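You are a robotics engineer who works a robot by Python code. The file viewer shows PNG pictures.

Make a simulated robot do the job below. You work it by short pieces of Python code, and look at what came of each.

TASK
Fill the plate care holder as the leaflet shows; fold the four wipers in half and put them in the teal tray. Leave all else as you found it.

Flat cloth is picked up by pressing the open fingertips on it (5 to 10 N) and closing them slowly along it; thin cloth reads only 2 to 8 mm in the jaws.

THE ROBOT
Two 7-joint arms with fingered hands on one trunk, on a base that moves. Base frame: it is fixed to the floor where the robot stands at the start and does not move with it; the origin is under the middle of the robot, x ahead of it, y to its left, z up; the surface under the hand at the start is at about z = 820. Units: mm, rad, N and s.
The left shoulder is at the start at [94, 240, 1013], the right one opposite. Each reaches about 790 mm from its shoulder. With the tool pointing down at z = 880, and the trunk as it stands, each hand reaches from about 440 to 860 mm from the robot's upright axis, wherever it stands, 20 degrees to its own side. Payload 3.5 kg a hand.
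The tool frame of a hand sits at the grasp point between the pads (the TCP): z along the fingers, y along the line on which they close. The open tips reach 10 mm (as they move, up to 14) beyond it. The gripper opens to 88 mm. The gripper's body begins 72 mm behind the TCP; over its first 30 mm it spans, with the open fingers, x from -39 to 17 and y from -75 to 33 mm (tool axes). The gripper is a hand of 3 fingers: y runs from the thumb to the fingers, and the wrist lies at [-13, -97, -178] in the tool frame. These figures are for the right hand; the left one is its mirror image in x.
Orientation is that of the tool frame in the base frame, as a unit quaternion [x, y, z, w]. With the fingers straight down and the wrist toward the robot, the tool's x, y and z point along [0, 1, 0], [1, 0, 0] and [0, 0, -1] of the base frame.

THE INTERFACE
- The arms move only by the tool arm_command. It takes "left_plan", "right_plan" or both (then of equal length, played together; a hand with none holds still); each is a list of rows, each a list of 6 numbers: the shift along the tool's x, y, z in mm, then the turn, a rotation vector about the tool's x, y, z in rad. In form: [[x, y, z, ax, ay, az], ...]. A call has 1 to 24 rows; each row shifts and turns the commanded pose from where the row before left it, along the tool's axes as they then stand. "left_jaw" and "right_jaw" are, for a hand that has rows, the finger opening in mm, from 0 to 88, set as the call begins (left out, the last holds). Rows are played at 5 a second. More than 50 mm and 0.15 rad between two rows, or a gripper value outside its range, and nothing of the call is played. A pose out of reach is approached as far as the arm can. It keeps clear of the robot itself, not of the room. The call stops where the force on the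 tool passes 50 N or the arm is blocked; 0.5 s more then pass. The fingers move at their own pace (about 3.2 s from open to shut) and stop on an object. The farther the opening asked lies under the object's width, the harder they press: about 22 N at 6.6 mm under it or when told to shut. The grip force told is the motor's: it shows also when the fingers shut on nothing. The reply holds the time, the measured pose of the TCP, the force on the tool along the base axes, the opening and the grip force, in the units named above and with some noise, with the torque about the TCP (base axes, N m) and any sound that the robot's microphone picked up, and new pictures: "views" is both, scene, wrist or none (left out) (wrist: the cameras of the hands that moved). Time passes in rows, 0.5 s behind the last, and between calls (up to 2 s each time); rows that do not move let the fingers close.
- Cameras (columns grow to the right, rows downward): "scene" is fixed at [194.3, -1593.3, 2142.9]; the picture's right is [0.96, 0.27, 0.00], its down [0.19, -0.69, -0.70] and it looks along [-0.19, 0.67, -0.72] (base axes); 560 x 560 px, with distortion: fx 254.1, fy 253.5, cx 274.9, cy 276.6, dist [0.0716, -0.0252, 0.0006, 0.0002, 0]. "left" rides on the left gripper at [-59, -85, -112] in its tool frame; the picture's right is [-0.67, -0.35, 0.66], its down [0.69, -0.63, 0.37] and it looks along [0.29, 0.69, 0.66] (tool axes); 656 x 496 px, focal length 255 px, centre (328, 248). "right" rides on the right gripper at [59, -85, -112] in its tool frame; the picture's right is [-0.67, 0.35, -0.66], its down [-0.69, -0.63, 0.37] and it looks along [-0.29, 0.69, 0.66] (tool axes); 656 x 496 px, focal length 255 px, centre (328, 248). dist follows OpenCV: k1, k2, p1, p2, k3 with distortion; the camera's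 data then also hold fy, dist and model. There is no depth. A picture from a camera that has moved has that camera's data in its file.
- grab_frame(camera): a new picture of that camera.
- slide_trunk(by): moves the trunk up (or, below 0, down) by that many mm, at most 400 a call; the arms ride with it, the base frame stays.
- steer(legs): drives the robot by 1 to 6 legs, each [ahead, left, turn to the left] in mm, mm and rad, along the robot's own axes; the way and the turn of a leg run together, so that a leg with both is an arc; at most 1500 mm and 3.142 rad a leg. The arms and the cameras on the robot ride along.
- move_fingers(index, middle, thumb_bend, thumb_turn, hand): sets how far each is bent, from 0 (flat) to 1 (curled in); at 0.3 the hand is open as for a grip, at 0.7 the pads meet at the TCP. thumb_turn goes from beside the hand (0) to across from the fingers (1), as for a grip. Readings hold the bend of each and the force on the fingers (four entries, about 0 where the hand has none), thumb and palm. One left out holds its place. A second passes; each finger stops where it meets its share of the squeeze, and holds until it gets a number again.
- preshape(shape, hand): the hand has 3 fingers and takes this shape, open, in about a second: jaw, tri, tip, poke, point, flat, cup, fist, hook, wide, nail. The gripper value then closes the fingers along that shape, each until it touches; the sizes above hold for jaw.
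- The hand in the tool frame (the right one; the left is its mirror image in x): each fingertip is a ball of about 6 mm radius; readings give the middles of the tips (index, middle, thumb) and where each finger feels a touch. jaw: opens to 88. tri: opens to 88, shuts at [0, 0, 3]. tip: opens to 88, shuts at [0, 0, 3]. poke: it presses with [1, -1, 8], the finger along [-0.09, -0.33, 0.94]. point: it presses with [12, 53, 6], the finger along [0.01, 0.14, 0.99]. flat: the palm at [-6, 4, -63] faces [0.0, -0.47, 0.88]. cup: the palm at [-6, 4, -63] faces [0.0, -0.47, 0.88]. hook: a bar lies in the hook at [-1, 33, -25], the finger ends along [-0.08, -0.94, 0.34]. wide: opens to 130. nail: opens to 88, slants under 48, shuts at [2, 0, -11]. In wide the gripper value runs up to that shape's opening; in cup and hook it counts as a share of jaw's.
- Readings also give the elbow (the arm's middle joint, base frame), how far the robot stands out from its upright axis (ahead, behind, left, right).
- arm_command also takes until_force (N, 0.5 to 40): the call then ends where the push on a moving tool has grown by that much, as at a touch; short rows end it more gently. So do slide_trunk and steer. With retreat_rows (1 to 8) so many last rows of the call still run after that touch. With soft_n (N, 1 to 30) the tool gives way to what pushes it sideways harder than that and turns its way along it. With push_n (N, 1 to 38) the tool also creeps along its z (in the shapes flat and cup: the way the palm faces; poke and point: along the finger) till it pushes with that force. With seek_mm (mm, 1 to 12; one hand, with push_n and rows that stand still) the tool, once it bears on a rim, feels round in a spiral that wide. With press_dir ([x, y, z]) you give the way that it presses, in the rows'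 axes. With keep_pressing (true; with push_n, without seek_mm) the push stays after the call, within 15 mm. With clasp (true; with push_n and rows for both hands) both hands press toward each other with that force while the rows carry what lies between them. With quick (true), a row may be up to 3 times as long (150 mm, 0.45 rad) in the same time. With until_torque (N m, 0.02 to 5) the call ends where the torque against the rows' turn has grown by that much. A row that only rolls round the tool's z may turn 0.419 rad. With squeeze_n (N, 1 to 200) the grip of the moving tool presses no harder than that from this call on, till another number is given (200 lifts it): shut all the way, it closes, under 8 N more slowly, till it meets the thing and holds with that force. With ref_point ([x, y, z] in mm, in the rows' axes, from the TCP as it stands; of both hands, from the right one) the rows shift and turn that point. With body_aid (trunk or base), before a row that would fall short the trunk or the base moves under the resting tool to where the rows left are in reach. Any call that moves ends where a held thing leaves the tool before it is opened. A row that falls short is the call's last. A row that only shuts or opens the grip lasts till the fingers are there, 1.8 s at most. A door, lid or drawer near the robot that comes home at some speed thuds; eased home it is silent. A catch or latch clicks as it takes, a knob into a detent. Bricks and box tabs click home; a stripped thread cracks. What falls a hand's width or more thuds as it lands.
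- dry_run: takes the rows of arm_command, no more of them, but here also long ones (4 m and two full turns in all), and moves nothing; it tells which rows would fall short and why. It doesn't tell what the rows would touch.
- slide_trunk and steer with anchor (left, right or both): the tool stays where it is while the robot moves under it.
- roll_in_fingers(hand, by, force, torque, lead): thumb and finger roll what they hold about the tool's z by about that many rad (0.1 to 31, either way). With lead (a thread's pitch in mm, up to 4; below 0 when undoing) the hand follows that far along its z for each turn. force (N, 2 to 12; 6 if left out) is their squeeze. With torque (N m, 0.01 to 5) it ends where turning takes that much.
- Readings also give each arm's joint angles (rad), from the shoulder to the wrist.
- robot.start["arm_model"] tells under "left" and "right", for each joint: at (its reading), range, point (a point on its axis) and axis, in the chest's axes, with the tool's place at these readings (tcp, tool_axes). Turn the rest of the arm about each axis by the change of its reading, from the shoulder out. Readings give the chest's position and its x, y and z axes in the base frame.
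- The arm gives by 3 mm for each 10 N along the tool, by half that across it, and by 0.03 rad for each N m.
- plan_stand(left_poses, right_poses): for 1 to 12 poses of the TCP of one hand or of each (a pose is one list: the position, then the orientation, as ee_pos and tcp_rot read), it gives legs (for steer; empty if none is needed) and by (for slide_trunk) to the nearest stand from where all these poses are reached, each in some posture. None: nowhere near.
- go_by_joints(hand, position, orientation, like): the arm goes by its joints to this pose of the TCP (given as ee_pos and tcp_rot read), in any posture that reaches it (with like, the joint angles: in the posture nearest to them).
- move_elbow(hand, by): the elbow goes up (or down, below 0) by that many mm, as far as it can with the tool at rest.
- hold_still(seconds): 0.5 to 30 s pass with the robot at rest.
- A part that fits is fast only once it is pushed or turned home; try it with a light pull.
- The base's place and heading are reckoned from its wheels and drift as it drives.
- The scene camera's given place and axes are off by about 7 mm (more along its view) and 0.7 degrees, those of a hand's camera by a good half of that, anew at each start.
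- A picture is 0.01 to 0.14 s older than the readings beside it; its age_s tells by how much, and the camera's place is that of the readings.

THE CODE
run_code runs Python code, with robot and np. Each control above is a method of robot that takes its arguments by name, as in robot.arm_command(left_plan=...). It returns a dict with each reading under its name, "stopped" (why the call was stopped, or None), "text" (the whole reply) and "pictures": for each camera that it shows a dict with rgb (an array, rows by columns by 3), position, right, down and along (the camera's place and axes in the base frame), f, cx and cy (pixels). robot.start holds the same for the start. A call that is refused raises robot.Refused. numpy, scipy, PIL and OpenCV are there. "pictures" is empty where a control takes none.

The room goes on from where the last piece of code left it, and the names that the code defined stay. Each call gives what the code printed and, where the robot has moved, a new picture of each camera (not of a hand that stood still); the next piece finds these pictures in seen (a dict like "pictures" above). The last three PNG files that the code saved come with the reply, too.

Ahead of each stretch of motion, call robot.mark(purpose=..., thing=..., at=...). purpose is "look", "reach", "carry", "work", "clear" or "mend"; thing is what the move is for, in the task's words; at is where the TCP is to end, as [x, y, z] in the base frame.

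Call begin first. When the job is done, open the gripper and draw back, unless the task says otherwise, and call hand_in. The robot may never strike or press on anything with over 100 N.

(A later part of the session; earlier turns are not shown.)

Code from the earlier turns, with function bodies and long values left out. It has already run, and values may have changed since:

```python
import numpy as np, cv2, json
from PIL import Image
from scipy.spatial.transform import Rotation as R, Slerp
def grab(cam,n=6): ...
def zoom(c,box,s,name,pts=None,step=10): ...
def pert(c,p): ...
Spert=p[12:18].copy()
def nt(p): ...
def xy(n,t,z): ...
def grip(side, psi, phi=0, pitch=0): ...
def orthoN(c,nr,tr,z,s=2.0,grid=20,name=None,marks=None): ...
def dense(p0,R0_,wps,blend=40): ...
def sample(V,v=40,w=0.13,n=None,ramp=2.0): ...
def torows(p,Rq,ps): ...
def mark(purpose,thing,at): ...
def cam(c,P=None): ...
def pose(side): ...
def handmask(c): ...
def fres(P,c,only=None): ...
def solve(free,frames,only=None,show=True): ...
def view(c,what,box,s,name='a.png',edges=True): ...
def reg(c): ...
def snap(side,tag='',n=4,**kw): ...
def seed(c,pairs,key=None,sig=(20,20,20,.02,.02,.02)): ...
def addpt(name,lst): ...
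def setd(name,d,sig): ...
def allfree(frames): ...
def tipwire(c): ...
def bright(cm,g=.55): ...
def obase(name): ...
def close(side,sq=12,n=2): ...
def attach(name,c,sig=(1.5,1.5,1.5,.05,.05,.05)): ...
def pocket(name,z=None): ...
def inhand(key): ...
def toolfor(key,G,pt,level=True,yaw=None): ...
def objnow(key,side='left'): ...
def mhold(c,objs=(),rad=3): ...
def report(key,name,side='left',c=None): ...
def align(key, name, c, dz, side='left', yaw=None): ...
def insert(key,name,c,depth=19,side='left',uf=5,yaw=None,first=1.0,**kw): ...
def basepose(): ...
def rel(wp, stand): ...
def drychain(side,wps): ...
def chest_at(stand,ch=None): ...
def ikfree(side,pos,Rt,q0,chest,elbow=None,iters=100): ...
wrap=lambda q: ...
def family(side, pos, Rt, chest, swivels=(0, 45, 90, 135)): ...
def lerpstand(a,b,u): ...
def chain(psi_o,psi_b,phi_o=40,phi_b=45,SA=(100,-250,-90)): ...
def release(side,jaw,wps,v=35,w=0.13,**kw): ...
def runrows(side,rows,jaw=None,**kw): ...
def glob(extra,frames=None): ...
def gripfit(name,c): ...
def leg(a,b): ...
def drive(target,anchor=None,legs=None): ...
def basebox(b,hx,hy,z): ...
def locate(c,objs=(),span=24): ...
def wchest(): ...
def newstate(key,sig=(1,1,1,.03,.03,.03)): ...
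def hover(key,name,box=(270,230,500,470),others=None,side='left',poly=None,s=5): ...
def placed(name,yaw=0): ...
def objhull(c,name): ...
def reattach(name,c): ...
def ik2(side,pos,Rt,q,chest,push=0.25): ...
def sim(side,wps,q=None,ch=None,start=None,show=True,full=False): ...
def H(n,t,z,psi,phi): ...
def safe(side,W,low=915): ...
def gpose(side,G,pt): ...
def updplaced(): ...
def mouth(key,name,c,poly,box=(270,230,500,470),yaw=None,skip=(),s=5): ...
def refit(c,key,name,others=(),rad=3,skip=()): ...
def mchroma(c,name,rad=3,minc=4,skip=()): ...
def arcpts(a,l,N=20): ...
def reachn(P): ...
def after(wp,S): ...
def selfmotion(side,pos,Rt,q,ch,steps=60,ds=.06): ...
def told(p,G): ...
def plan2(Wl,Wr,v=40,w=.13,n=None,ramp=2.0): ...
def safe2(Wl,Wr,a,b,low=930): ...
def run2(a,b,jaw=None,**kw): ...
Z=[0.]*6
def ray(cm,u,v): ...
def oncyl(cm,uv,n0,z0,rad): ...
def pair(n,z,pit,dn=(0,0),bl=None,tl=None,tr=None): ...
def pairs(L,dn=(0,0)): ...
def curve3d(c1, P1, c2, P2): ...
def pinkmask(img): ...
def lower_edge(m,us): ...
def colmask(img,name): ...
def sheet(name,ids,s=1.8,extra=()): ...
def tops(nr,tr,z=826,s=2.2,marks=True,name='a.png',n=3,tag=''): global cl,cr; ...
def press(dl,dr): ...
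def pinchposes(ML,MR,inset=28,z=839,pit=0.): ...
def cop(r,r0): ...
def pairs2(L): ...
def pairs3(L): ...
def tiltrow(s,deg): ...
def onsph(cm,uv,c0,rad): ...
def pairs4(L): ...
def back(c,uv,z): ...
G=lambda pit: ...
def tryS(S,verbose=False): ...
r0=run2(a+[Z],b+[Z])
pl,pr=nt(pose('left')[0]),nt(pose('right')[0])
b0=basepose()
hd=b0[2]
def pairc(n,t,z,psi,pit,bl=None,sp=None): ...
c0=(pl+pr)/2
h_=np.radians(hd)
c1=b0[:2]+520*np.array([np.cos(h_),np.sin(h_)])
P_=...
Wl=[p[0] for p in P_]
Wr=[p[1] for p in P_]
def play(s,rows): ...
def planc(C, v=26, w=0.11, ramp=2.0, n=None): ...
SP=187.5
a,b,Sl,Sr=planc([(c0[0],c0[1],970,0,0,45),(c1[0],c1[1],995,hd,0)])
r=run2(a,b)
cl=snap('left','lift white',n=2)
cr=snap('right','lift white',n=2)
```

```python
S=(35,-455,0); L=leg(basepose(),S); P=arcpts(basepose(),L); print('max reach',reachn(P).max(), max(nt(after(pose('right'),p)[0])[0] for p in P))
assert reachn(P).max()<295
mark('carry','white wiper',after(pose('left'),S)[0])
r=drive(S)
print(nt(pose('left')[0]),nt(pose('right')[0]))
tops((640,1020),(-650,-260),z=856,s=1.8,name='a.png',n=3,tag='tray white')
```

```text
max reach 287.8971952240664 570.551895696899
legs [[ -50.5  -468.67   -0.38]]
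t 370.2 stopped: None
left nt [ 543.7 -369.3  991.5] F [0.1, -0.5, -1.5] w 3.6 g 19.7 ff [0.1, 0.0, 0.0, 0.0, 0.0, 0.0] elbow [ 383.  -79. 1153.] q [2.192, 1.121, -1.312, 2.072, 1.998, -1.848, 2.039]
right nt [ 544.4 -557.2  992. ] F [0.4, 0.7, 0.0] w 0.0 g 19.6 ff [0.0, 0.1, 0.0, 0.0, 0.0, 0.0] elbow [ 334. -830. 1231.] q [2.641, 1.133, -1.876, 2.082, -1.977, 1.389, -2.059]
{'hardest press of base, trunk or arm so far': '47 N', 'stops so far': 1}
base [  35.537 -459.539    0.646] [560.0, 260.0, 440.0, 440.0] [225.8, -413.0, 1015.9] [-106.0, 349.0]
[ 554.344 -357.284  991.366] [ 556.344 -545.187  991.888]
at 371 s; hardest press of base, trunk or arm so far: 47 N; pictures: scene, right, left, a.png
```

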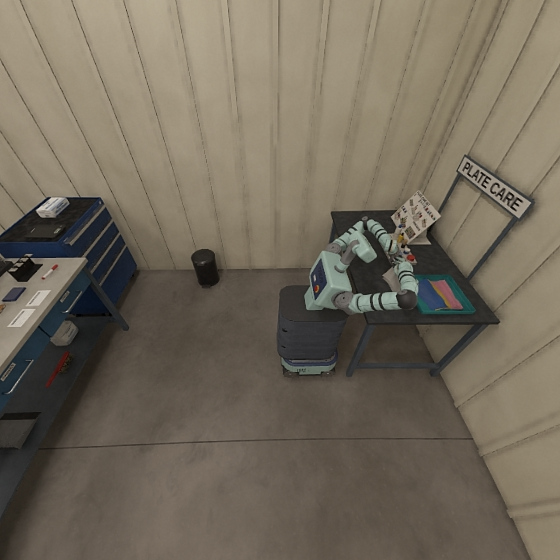

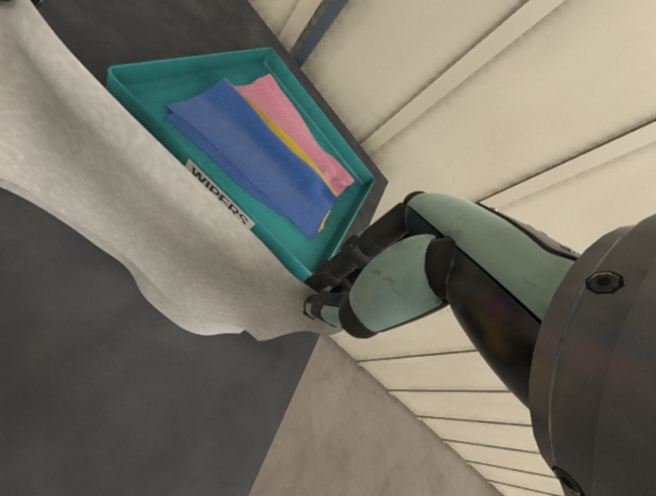

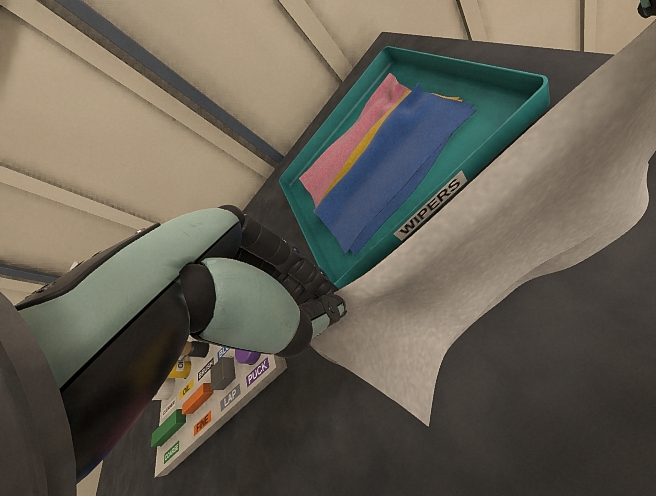

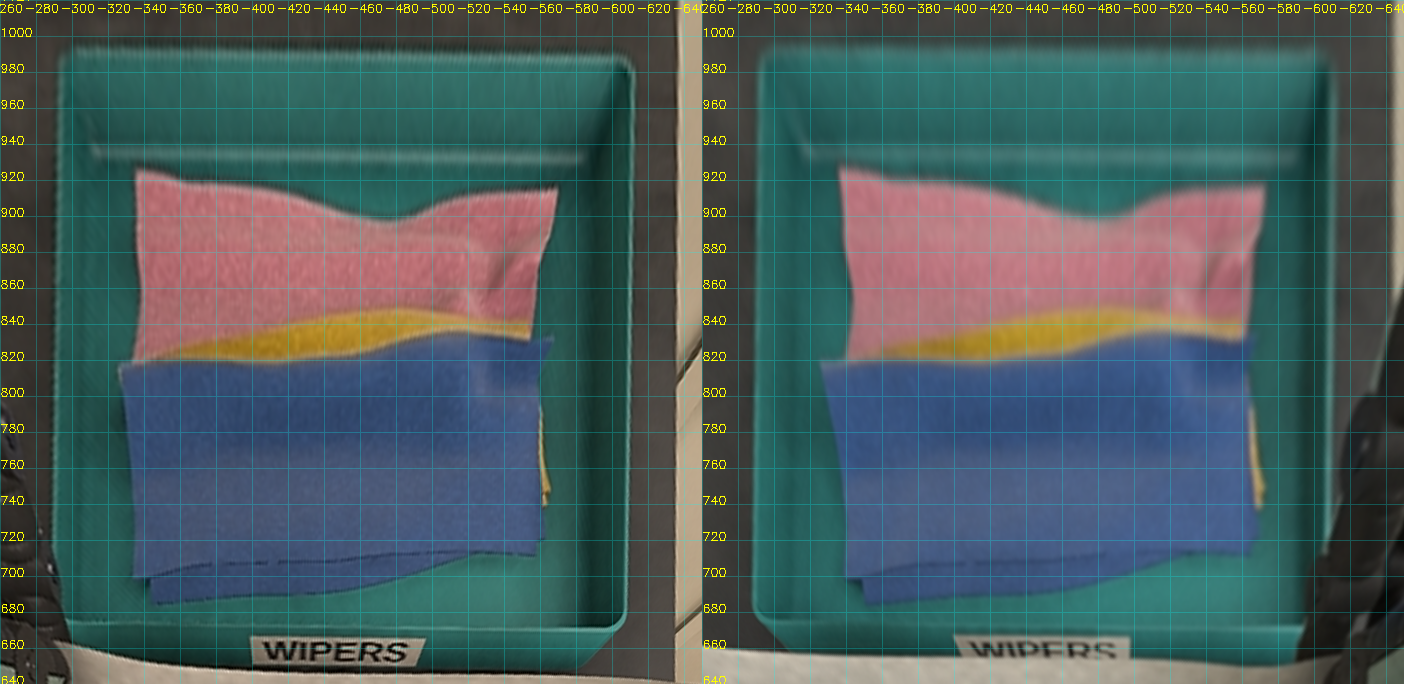

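```python
def ondist(c,uv,p,D):
    c=cam(c); d=c['along']+c['right']*(uv[0]-c['cx'])/c['f']+c['down']*(uv[1]-c['cy'])/c['f']; d/=np.linalg.norm(d); o=c['position']-p
    bq=o@d; s=-bq+np.sqrt(bq*bq-(o@o-D*D)); return nt(c['position']+s*d-p).round()
pL=pose('left')[0]+[0,0,-5]; pR=pose('right')[0]+[0,0,-5]
for D in (95,105): print(D,'left near corner',ondist(cl,(430,426),pL,D),'right near corner',ondist(cr,(262,342),pR,D),'right far corner',ondist(cr,(245,333),pR,D+14))
zoom(cam(cr),(100,200,380,380),4,'a.png',step=20); zoom(cam(cl),(290,140,656,440),3,'b.png',step=20)
```

```text
95 left near corner [-62.  15. -70.] right near corner [ -8. -24. -91.] right far corner [  -5.  -12. -108.]
105 left near corner [-61.  21. -83.] right near corner [  -5.  -28. -101.] right far corner [  -2.  -15. -118.]
at 371 s; hardest press of base, trunk or arm so far: 47 N; pictures: a.png, b.png
```

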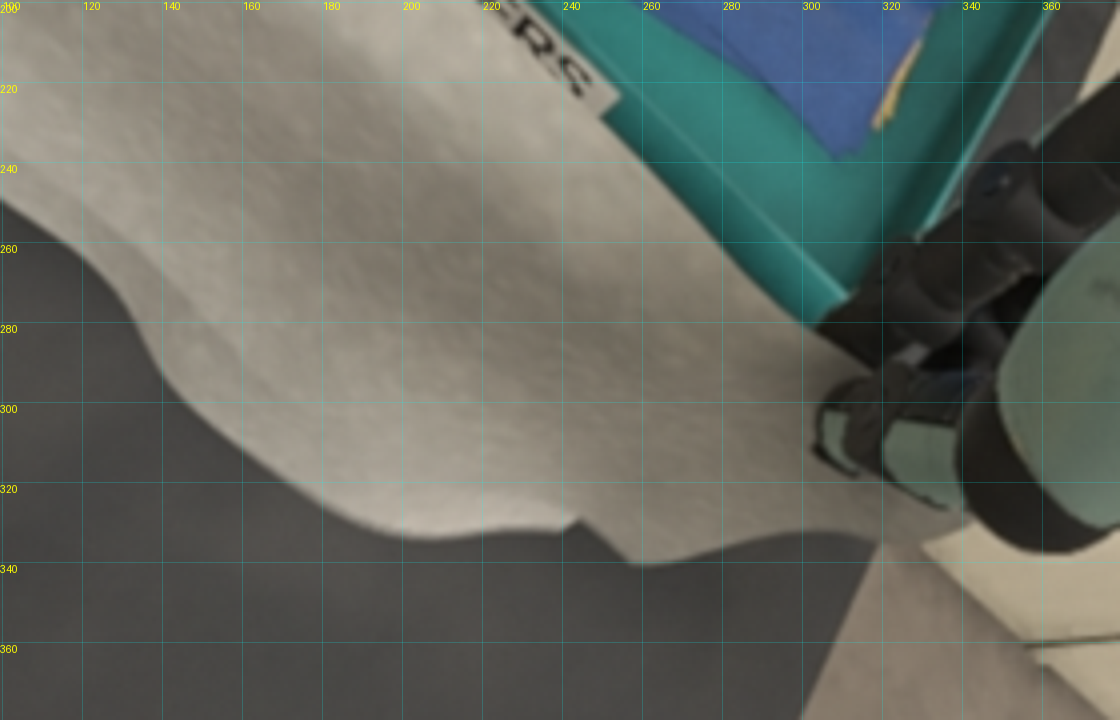

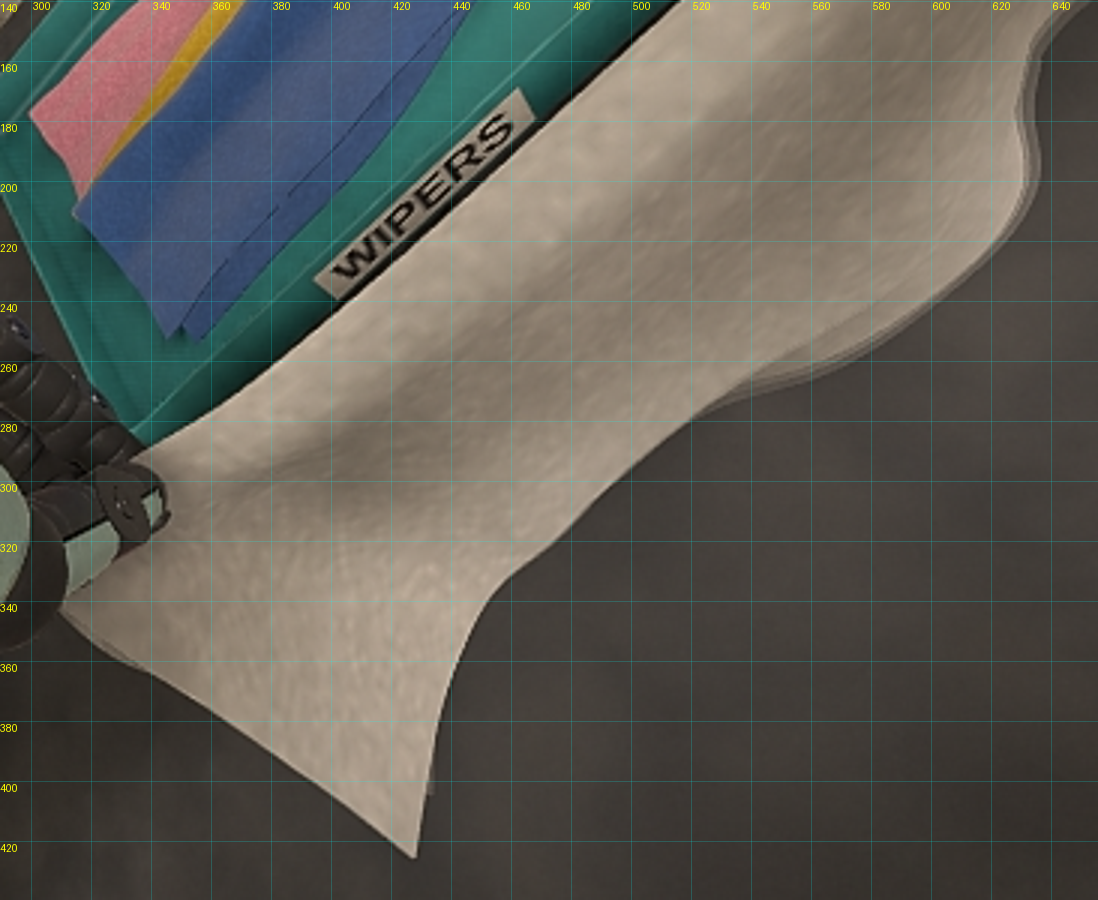

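```python
TC=-450
a,b,Sl,Sr=planc([(730,TC,988,0,3,35),(757,TC,956,0,5,10),(766,TC,937,0,7,10),(815,TC,895,0,14,25),(850,TC,872,0,20)],v=22)
print(np.round([nt(p[0]) for p in Sl]))
mark('carry','white wiper',Sl[-1][0])
r=run2(a,b)
print(nt(pose('left')[0]),nt(pose('right')[0]))
tops((700,980),(-620,-280),z=836,s=2.2,name='a.png',n=3,tag='lay white')
```

```text
left elbow lowest 1017 err 0.0 q [ 1.8   0.62 -1.3   0.99  1.03 -1.03  1.34]
right elbow lowest 1082 err 0.0 q [ 2.06  0.64 -1.9   1.02 -2.29  0.78 -2.  ]
18 rows: every row is in reach
[[ 560. -357.  991.]
 [ 576. -357.  991.]
 [ 597. -357.  991.]
 [ 619. -357.  990.]
 [ 640. -357.  990.]
 [ 662. -357.  990.]
 [ 683. -357.  989.]
 [ 704. -356.  989.]
 [ 725. -356.  985.]
 [ 743. -356.  973.]
 [ 756. -356.  956.]
 [ 767. -356.  938.]
 [ 782. -356.  923.]
 [ 798. -356.  909.]
 [ 815. -356.  896.]
 [ 832. -356.  884.]
 [ 846. -356.  875.]
 [ 850. -356.  872.]]
t 376.3 stopped: None
left nt [ 838.7 -370.5  873. ] F [2.4, -1.7, -1.3] w 2.4 g 19.1 ff [0.0, 0.1, 0.0, 0.0, 0.1, 0.0] elbow [ 452. -183. 1017.] q [1.792, 0.627, -1.281, 1.005, 1.018, -1.047, 1.344]
right nt [ 837.8 -558.3  872. ] F [-0.1, 0.9, -0.3] w 0.0 g 20.1 ff [0.0, 0.1, 0.0, 0.0, 0.0, 0.1] elbow [ 449. -726. 1083.] q [2.061, 0.641, -1.881, 1.023, -2.309, 0.787, -2.007]
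{"left joints allow a turn about the tool's z of": [0.524, -0.698], "right joints allow a turn about the tool's z of": [0.873, -0.349], 'hardest press of base, trunk or arm so far': '47 N', 'stops so far': 1}
[ 849.382 -356.454  872.865] [ 849.735 -544.284  871.887]
at 376 s; hardest press of base, trunk or arm so far: 47 N; pictures: scene, right, left, a.png
```

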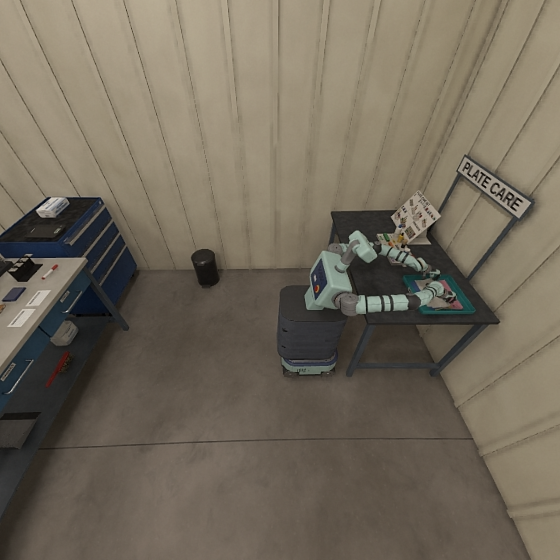

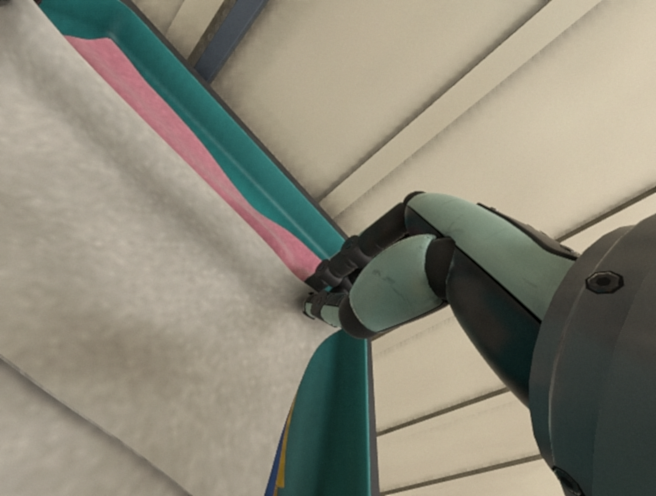

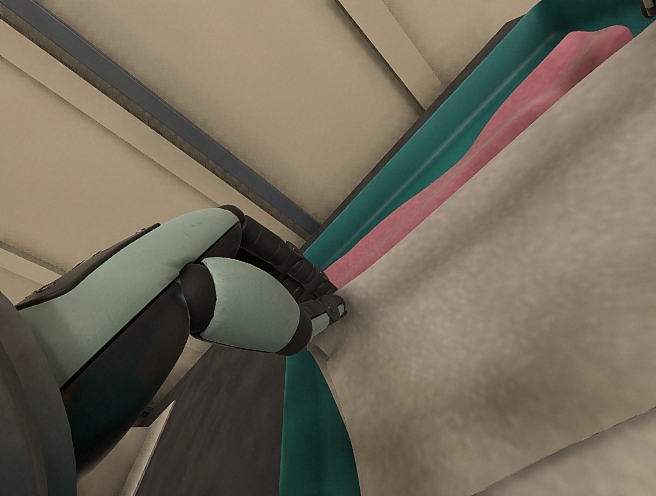

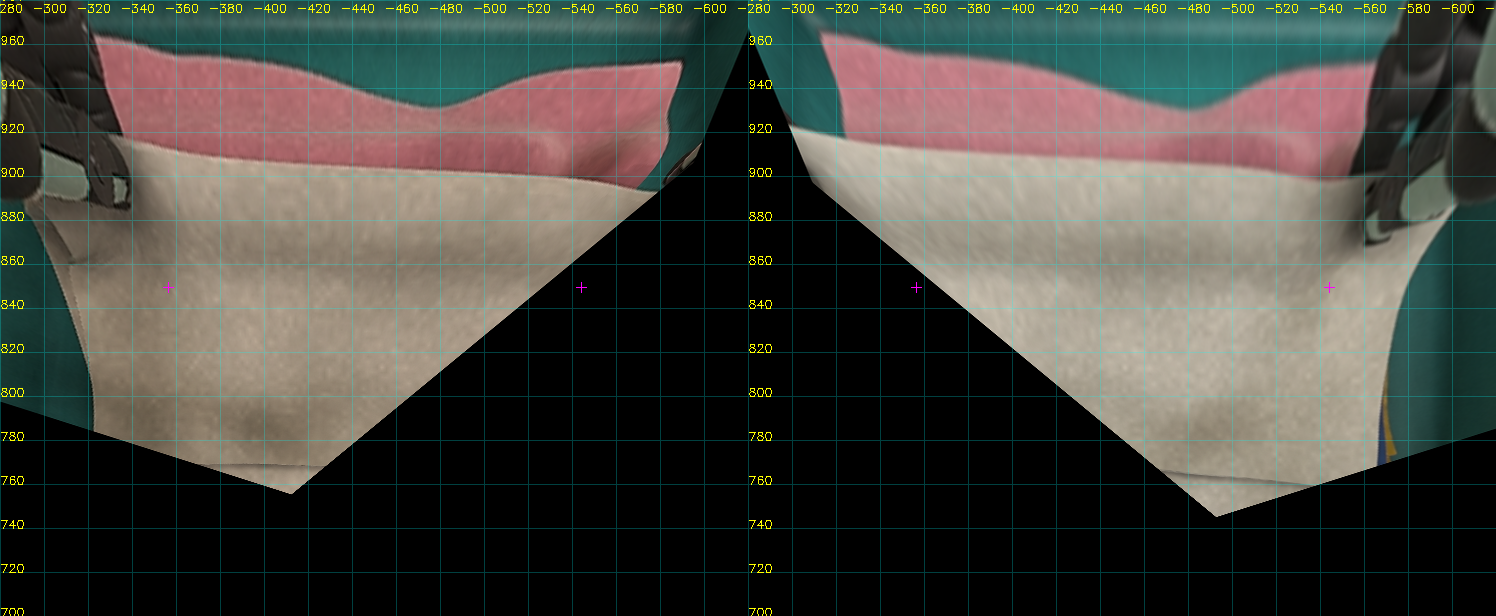

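```python
sc=pert(grab('scene',12),Spert)
zoom(sc,(395,262,485,325),12,'a.png',step=0,pts=[np.array([xy(n_,-575,833),xy(n_,-325,833)]) for n_ in (700,730,760)])
zoom(sc,(395,262,485,325),12,'b.png',step=0)
orthoN(sc,(640,1020),(-650,-260),833,2,20,name='c.png');
```

```text
at 376 s; hardest press of base, trunk or arm so far: 47 N; pictures: a.png, b.png, c.png
```

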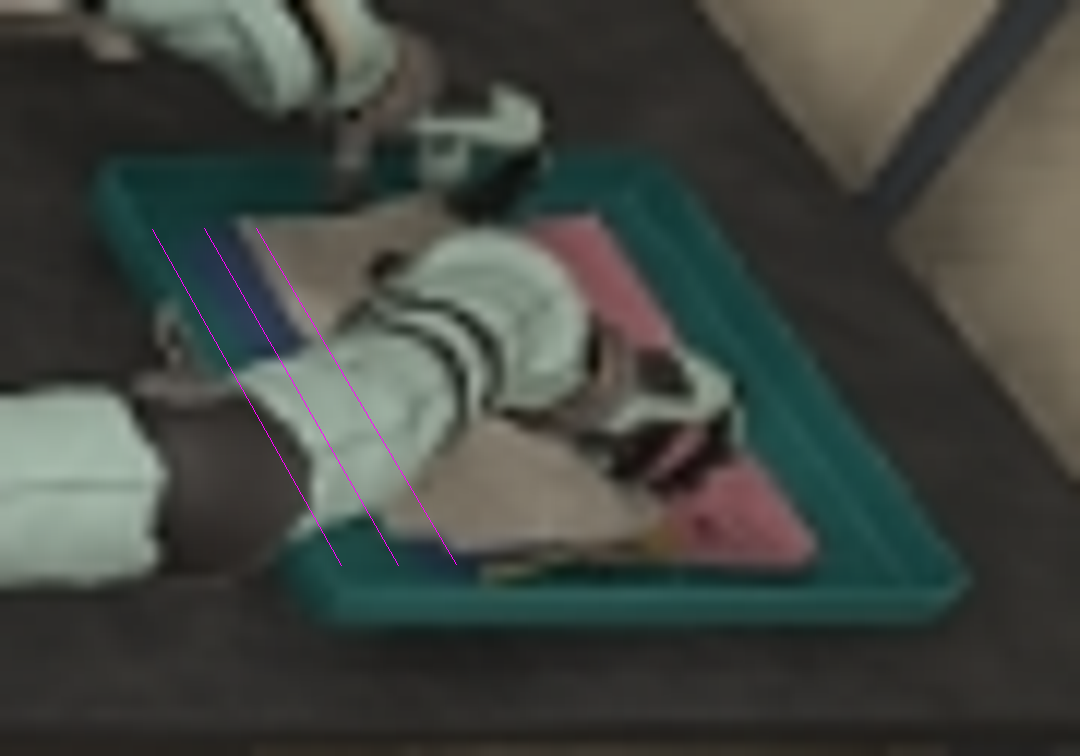

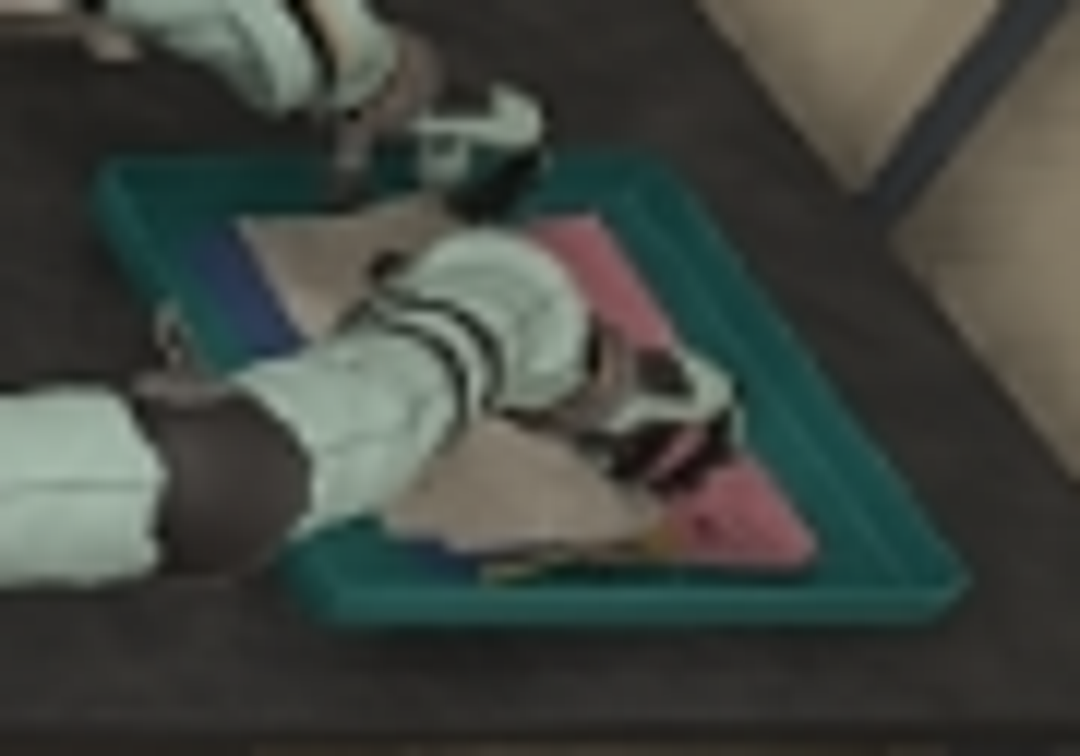

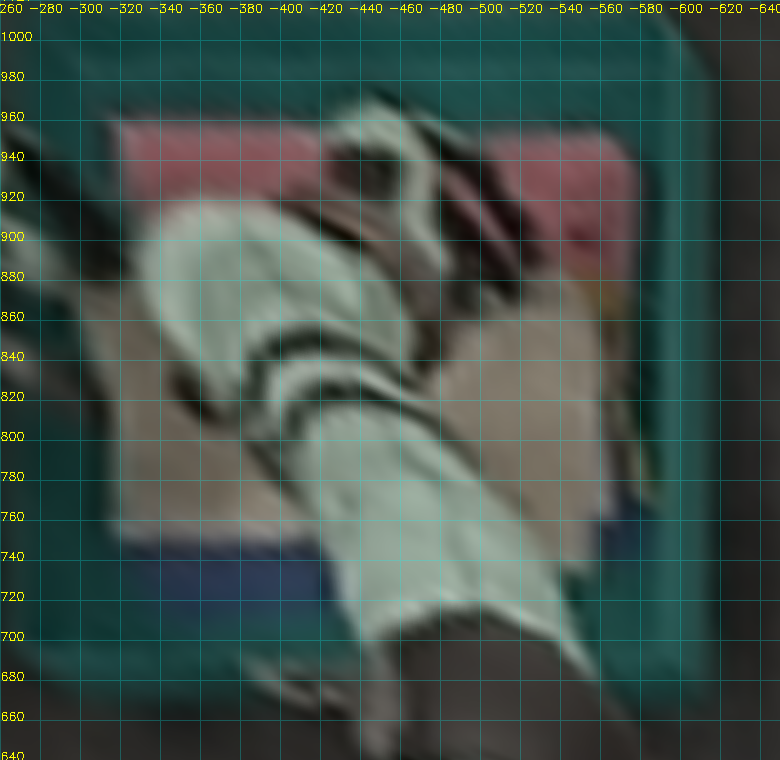

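```python
a,b,Sl,Sr=planc([(846,TC,936,0,16,28),(764,TC,940,0,3)],v=20)
print(np.round([nt(p[0]) for p in Sl]))
mark('work','white wiper',Sl[-1][0])
r=run2(a,b)
print(nt(pose('left')[0]),nt(pose('right')[0]))
tops((680,940),(-620,-280),z=834,s=2.2,name='a.png',n=3,tag='jog white')
```

```text
left elbow lowest 1016 err 0.0 q [ 1.92  0.77 -1.2   1.24  1.57 -1.53  1.38]
right elbow lowest 1082 err 0.0 q [ 2.27  0.79 -1.86  1.25 -1.92  1.12 -2.4 ]
9 rows: every row is in reach
[[ 849. -356.  878.]
 [ 848. -356.  892.]
 [ 847. -356.  912.]
 [ 840. -356.  929.]
 [ 822. -356.  937.]
 [ 803. -356.  938.]
 [ 783. -356.  939.]
 [ 769. -356.  940.]
 [ 764. -356.  940.]]
t 378.6 stopped: None
left nt [ 753.6 -370.2  940.5] F [0.9, -1.1, -0.9] w 2.4 g 19.8 ff [0.1, 0.1, 0.1, 0.0, 0.1, 0.0] elbow [ 443. -154. 1070.] q [1.922, 0.768, -1.204, 1.23, 1.567, -1.525, 1.367]
right nt [ 751.8 -557.9  940. ] F [0.1, 1.3, 0.2] w 0.0 g 19.8 ff [0.0, 0.0, 0.0, 0.1, 0.1, 0.0] elbow [ 423. -756. 1152.] q [2.271, 0.796, -1.85, 1.25, -1.92, 1.121, -2.407]
{"left joints allow a turn about the tool's z of": [1.222, -1.047], "right joints allow a turn about the tool's z of": [1.047, -0.349], 'hardest press of base, trunk or arm so far': '47 N', 'stops so far': 1}
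[ 764.251 -356.736  940.365] [ 763.808 -544.433  939.887]
at 379 s; hardest press of base, trunk or arm so far: 47 N; pictures: scene, right, left, a.png
```

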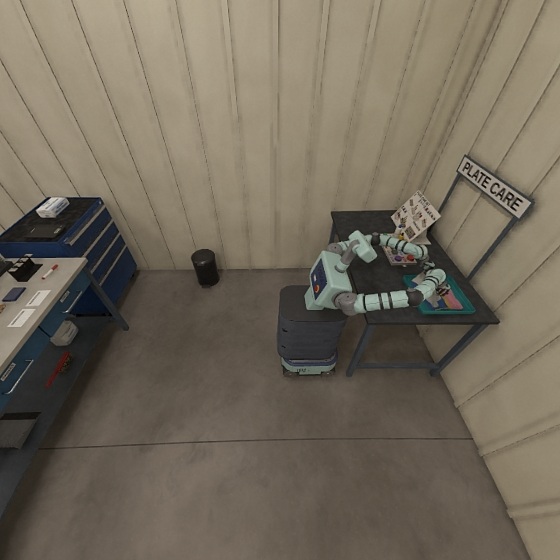

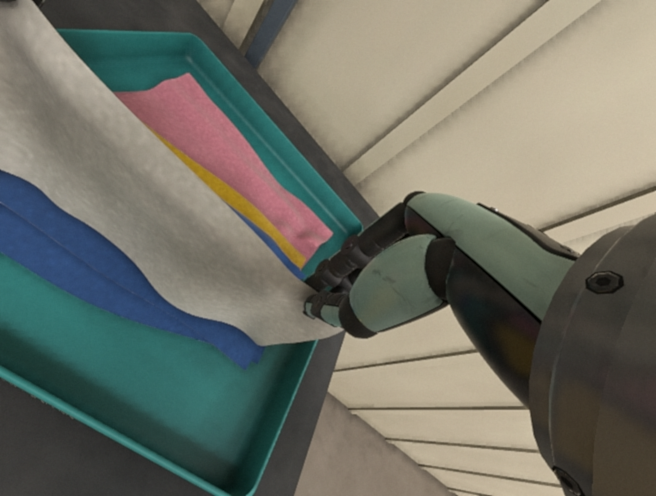

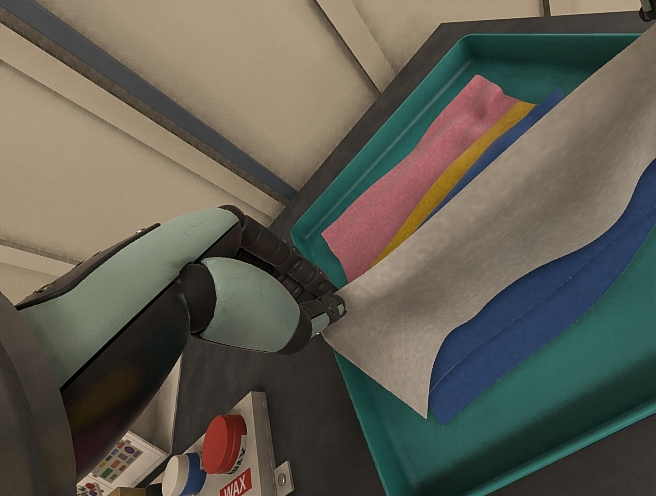

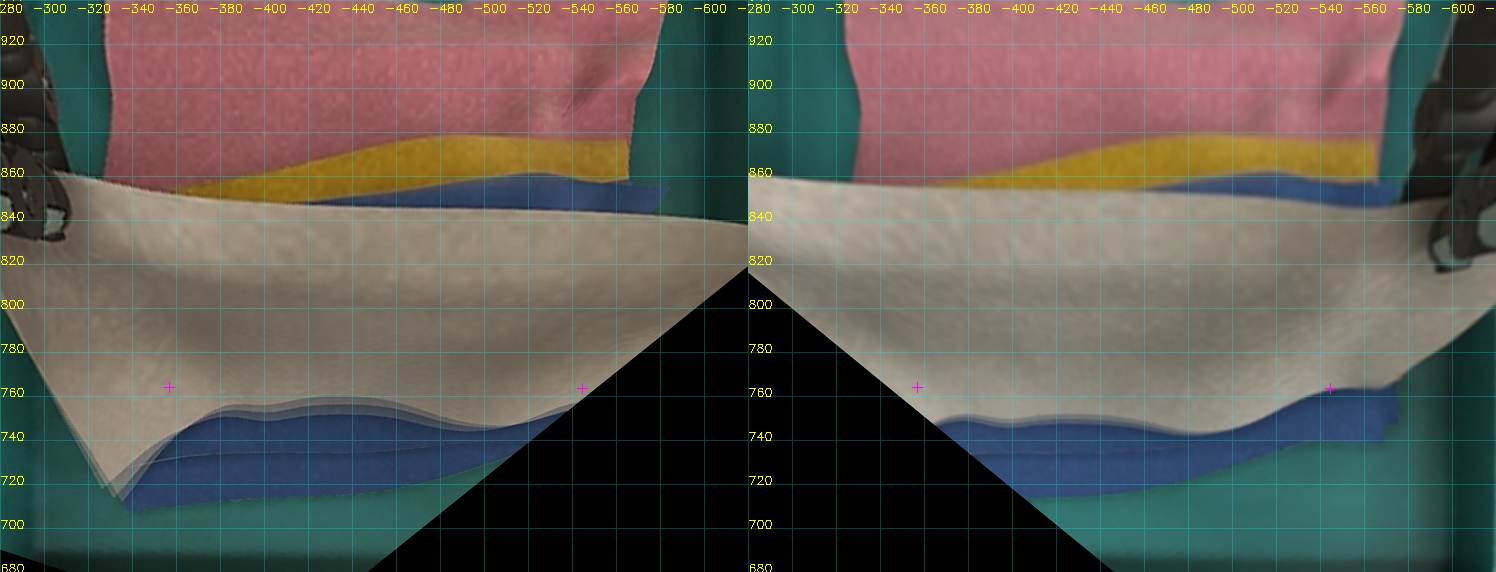

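```python
sc=pert(grab('scene',14),Spert)
zoom(sc,(400,268,470,322),15,'a.png',step=0,pts=[np.array([xy(n_,-585,833),xy(n_,-555,833)]) for n_ in (730,760,790,820)]+[np.array([xy(n_,-335,833),xy(n_,-305,833)]) for n_ in (730,760,790,820)])
tops((680,940),(-620,-280),z=834,s=2.2,name='b.png',n=1,tag='jog white')
```

```text
at 380 s; hardest press of base, trunk or arm so far: 47 N; pictures: a.png, b.png
```

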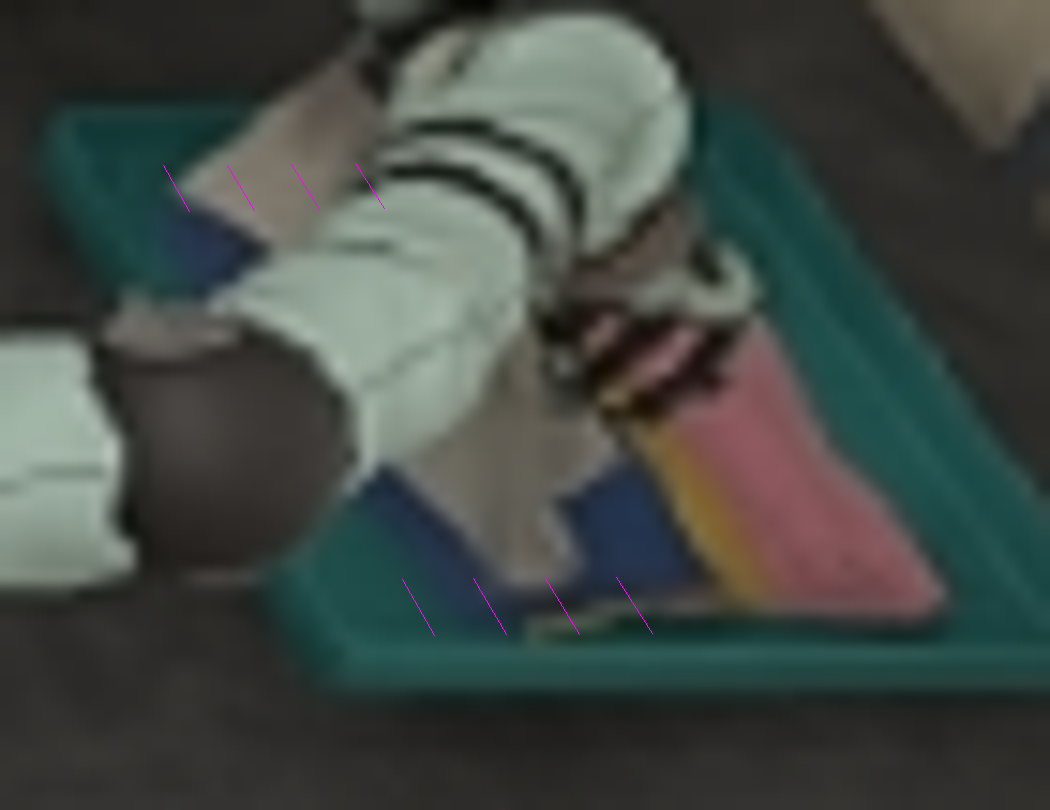

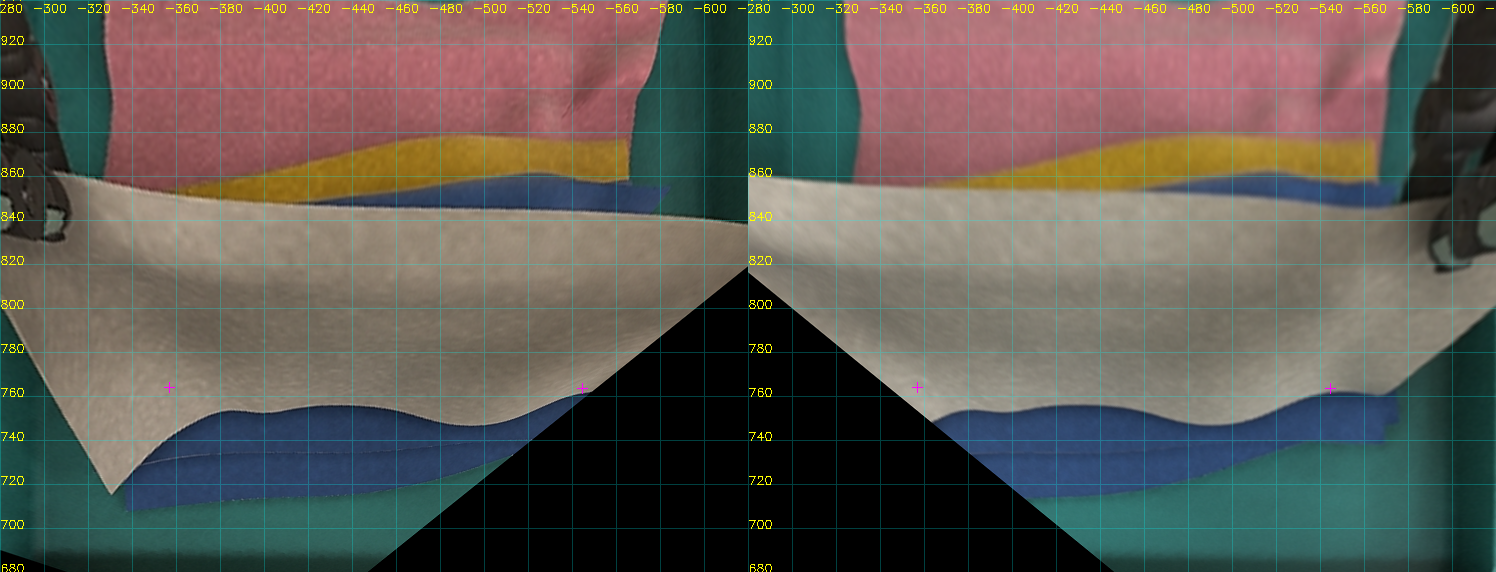

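```python
sc=pert(grab('scene',24),Spert)
im=sc['rgb'].astype(float); sh=np.clip(im+1.0*(im-cv2.GaussianBlur(im,(0,0),1.0)),0,255); s2=dict(sc); s2['rgb']=np.clip(sh*1.5,0,255).astype(np.uint8)
A=zoom(s2,(420,284,450,314),24,None,step=0)
B=zoom(s2,(420,284,450,314),24,None,step=0,pts=[np.array([xy(768,-570,935),xy(768,-570,833)]),np.array([xy(768,-545,935),xy(768,-545,833)])]+[np.array([xy(n_,-575,833),xy(n_,-540,833)]) for n_ in (744,764,784,804,824)]+[np.array([xy(744,-575,833),xy(824,-575,833)])])
Image.fromarray(np.hstack([np.array(A),np.array(B)])).save('a.png')
```

```text
at 380 s; hardest press of base, trunk or arm so far: 47 N; pictures: a.png
```

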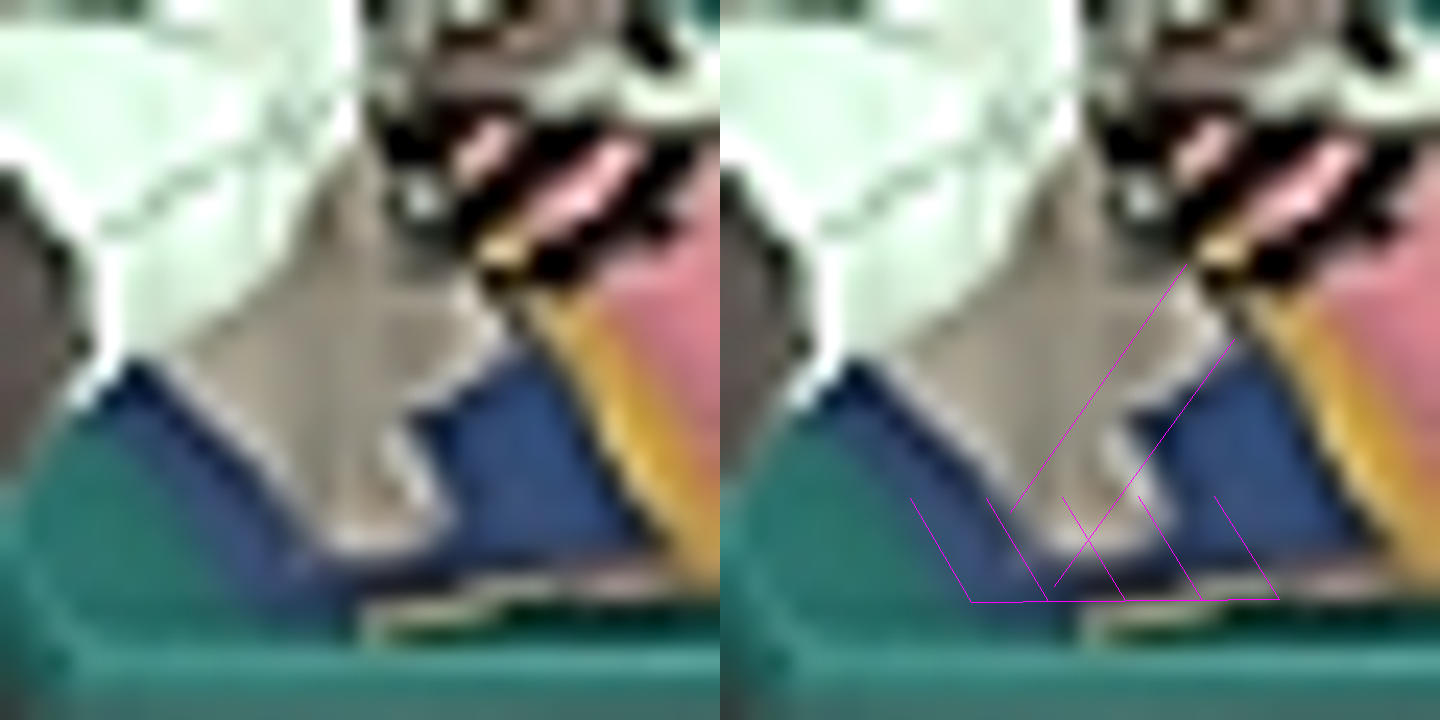

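```python
a,b,Sl,Sr=planc([(782,TC,922,0,4,15),(822,TC,893,0,8,20),(850,TC,877,0,12)],v=18)
print(np.round([nt(p[0]) for p in Sl]))
mark('carry','white wiper',Sl[-1][0])
r=run2(a,b)
print(nt(pose('left')[0]),nt(pose('right')[0]))
tops((700,940),(-620,-280),z=835,s=2.2,name='a.png',n=3,tag='lay white')
sc=pert(grab('scene',14),Spert); orthoN(sc,(640,1020),(-650,-260),833,2,20,name='c.png');
```

```text
left elbow lowest 1024 err 0.0 q [ 1.84  0.55 -1.24  0.81  1.26 -1.11  1.12]
right elbow lowest 1076 err 0.0 q [ 2.05  0.58 -1.83  0.84 -1.99  0.86 -2.39]
8 rows: every row is in reach
[[ 767. -357.  937.]
 [ 777. -356.  928.]
 [ 790. -356.  916.]
 [ 805. -356.  906.]
 [ 819. -356.  895.]
 [ 835. -356.  886.]
 [ 846. -356.  879.]
 [ 850. -356.  877.]]
t 382.0 stopped: None
left nt [ 839.9 -369.8  877.1] F [1.3, -1.9, -1.2] w 2.4 g 19.7 ff [0.1, 0.1, 0.0, 0.1, 0.0, 0.0] elbow [ 456. -209. 1025.] q [1.833, 0.548, -1.22, 0.801, 1.25, -1.112, 1.119]
right nt [ 839.  -557.6  877.7] F [-1.3, 2.1, -0.5] w 0.0 g 20.0 ff [0.1, 0.1, 0.0, 0.0, 0.0, 0.0] elbow [ 451. -706. 1078.] q [2.054, 0.571, -1.822, 0.819, -1.979, 0.862, -2.409]
{"left joints allow a turn about the tool's z of": [0.698, -0.524], "right joints allow a turn about the tool's z of": [0.524, -0.349], 'hardest press of base, trunk or arm so far': '47 N', 'stops so far': 1}
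[ 850.53  -355.752  876.965] [ 851.007 -543.514  877.587]
at 382 s; hardest press of base, trunk or arm so far: 47 N; pictures: scene, right, left, a.png, c.png
```

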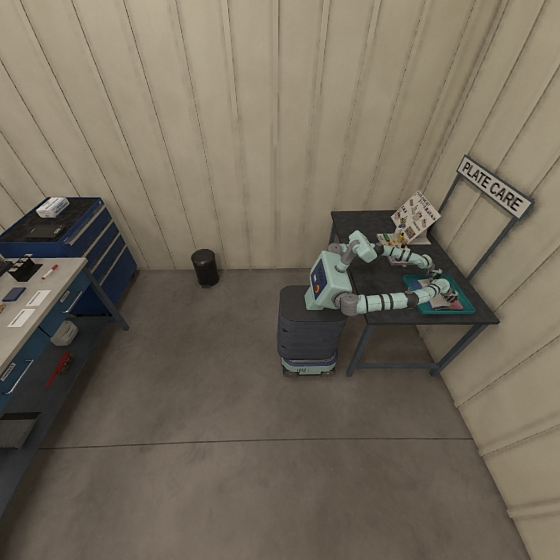

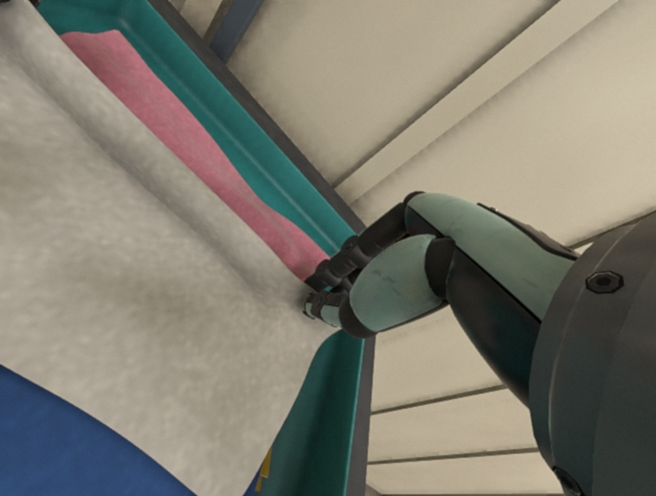

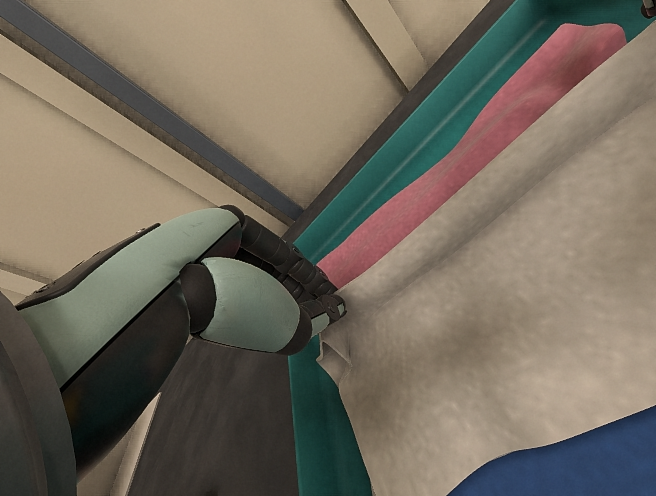

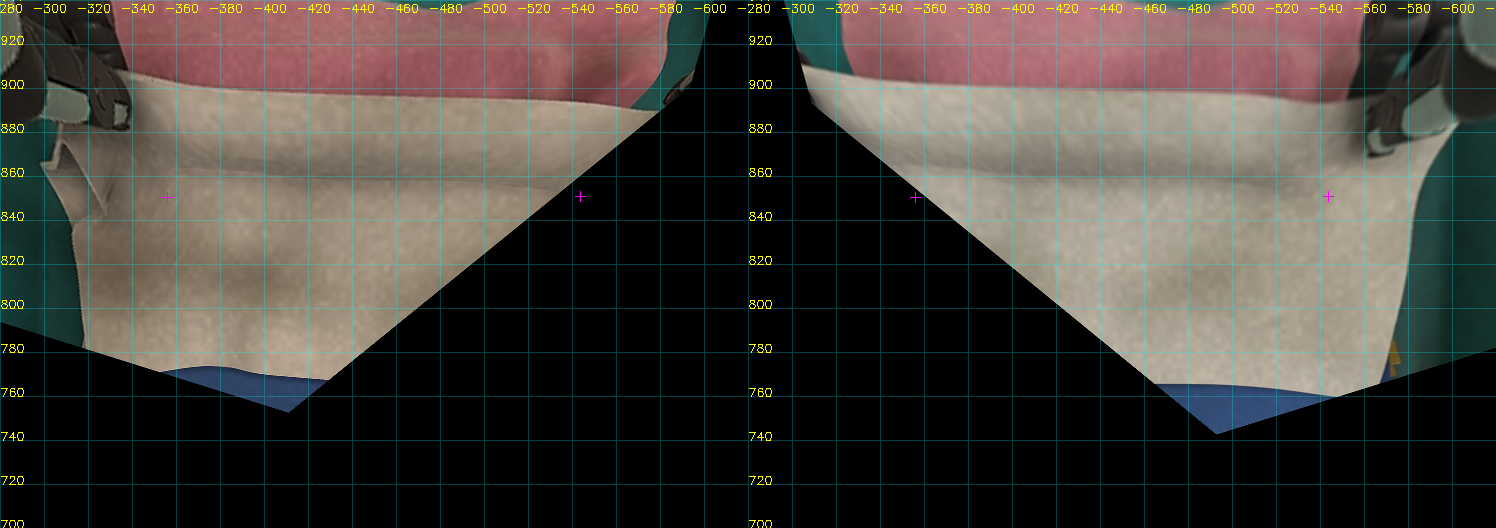

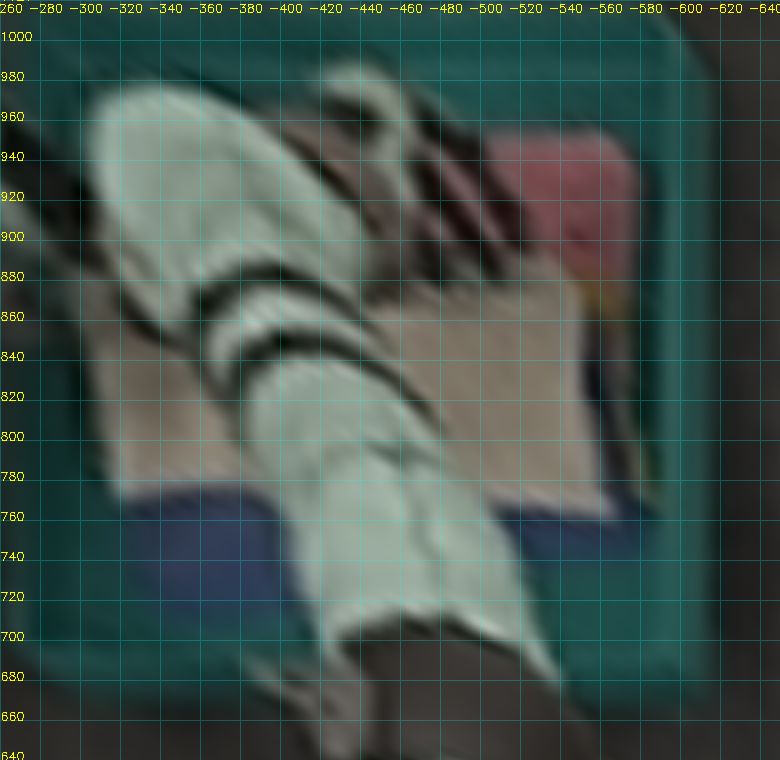

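```python
cl=snap('left','lay white',n=8); cr=snap('right','lay white',n=8)
def enh(c,g=1.7):
    d=dict(cam(c)); d['rgb']=np.clip(d['rgb'].astype(float)*g-25,0,255).astype(np.uint8); return d
A=zoom(enh(cl),(280,290,420,496),5,None,step=0); B=zoom(enh(cr,1.4),(190,290,360,496),5,None,step=0)
Image.fromarray(np.hstack([np.array(A),np.array(B)])).save('a.png')
sc=pert(grab('scene',24),Spert)
im=sc['rgb'].astype(float); sh=np.clip(im+.7*(im-cv2.GaussianBlur(im,(0,0),1.0)),0,255); s2=dict(sc); s2['rgb']=np.clip(sh*1.5,0,255).astype(np.uint8)
zoom(s2,(408,270,464,314),20,'b.png',step=0);
```

```text
at 382 s; hardest press of base, trunk or arm so far: 47 N; pictures: a.png, b.png
```

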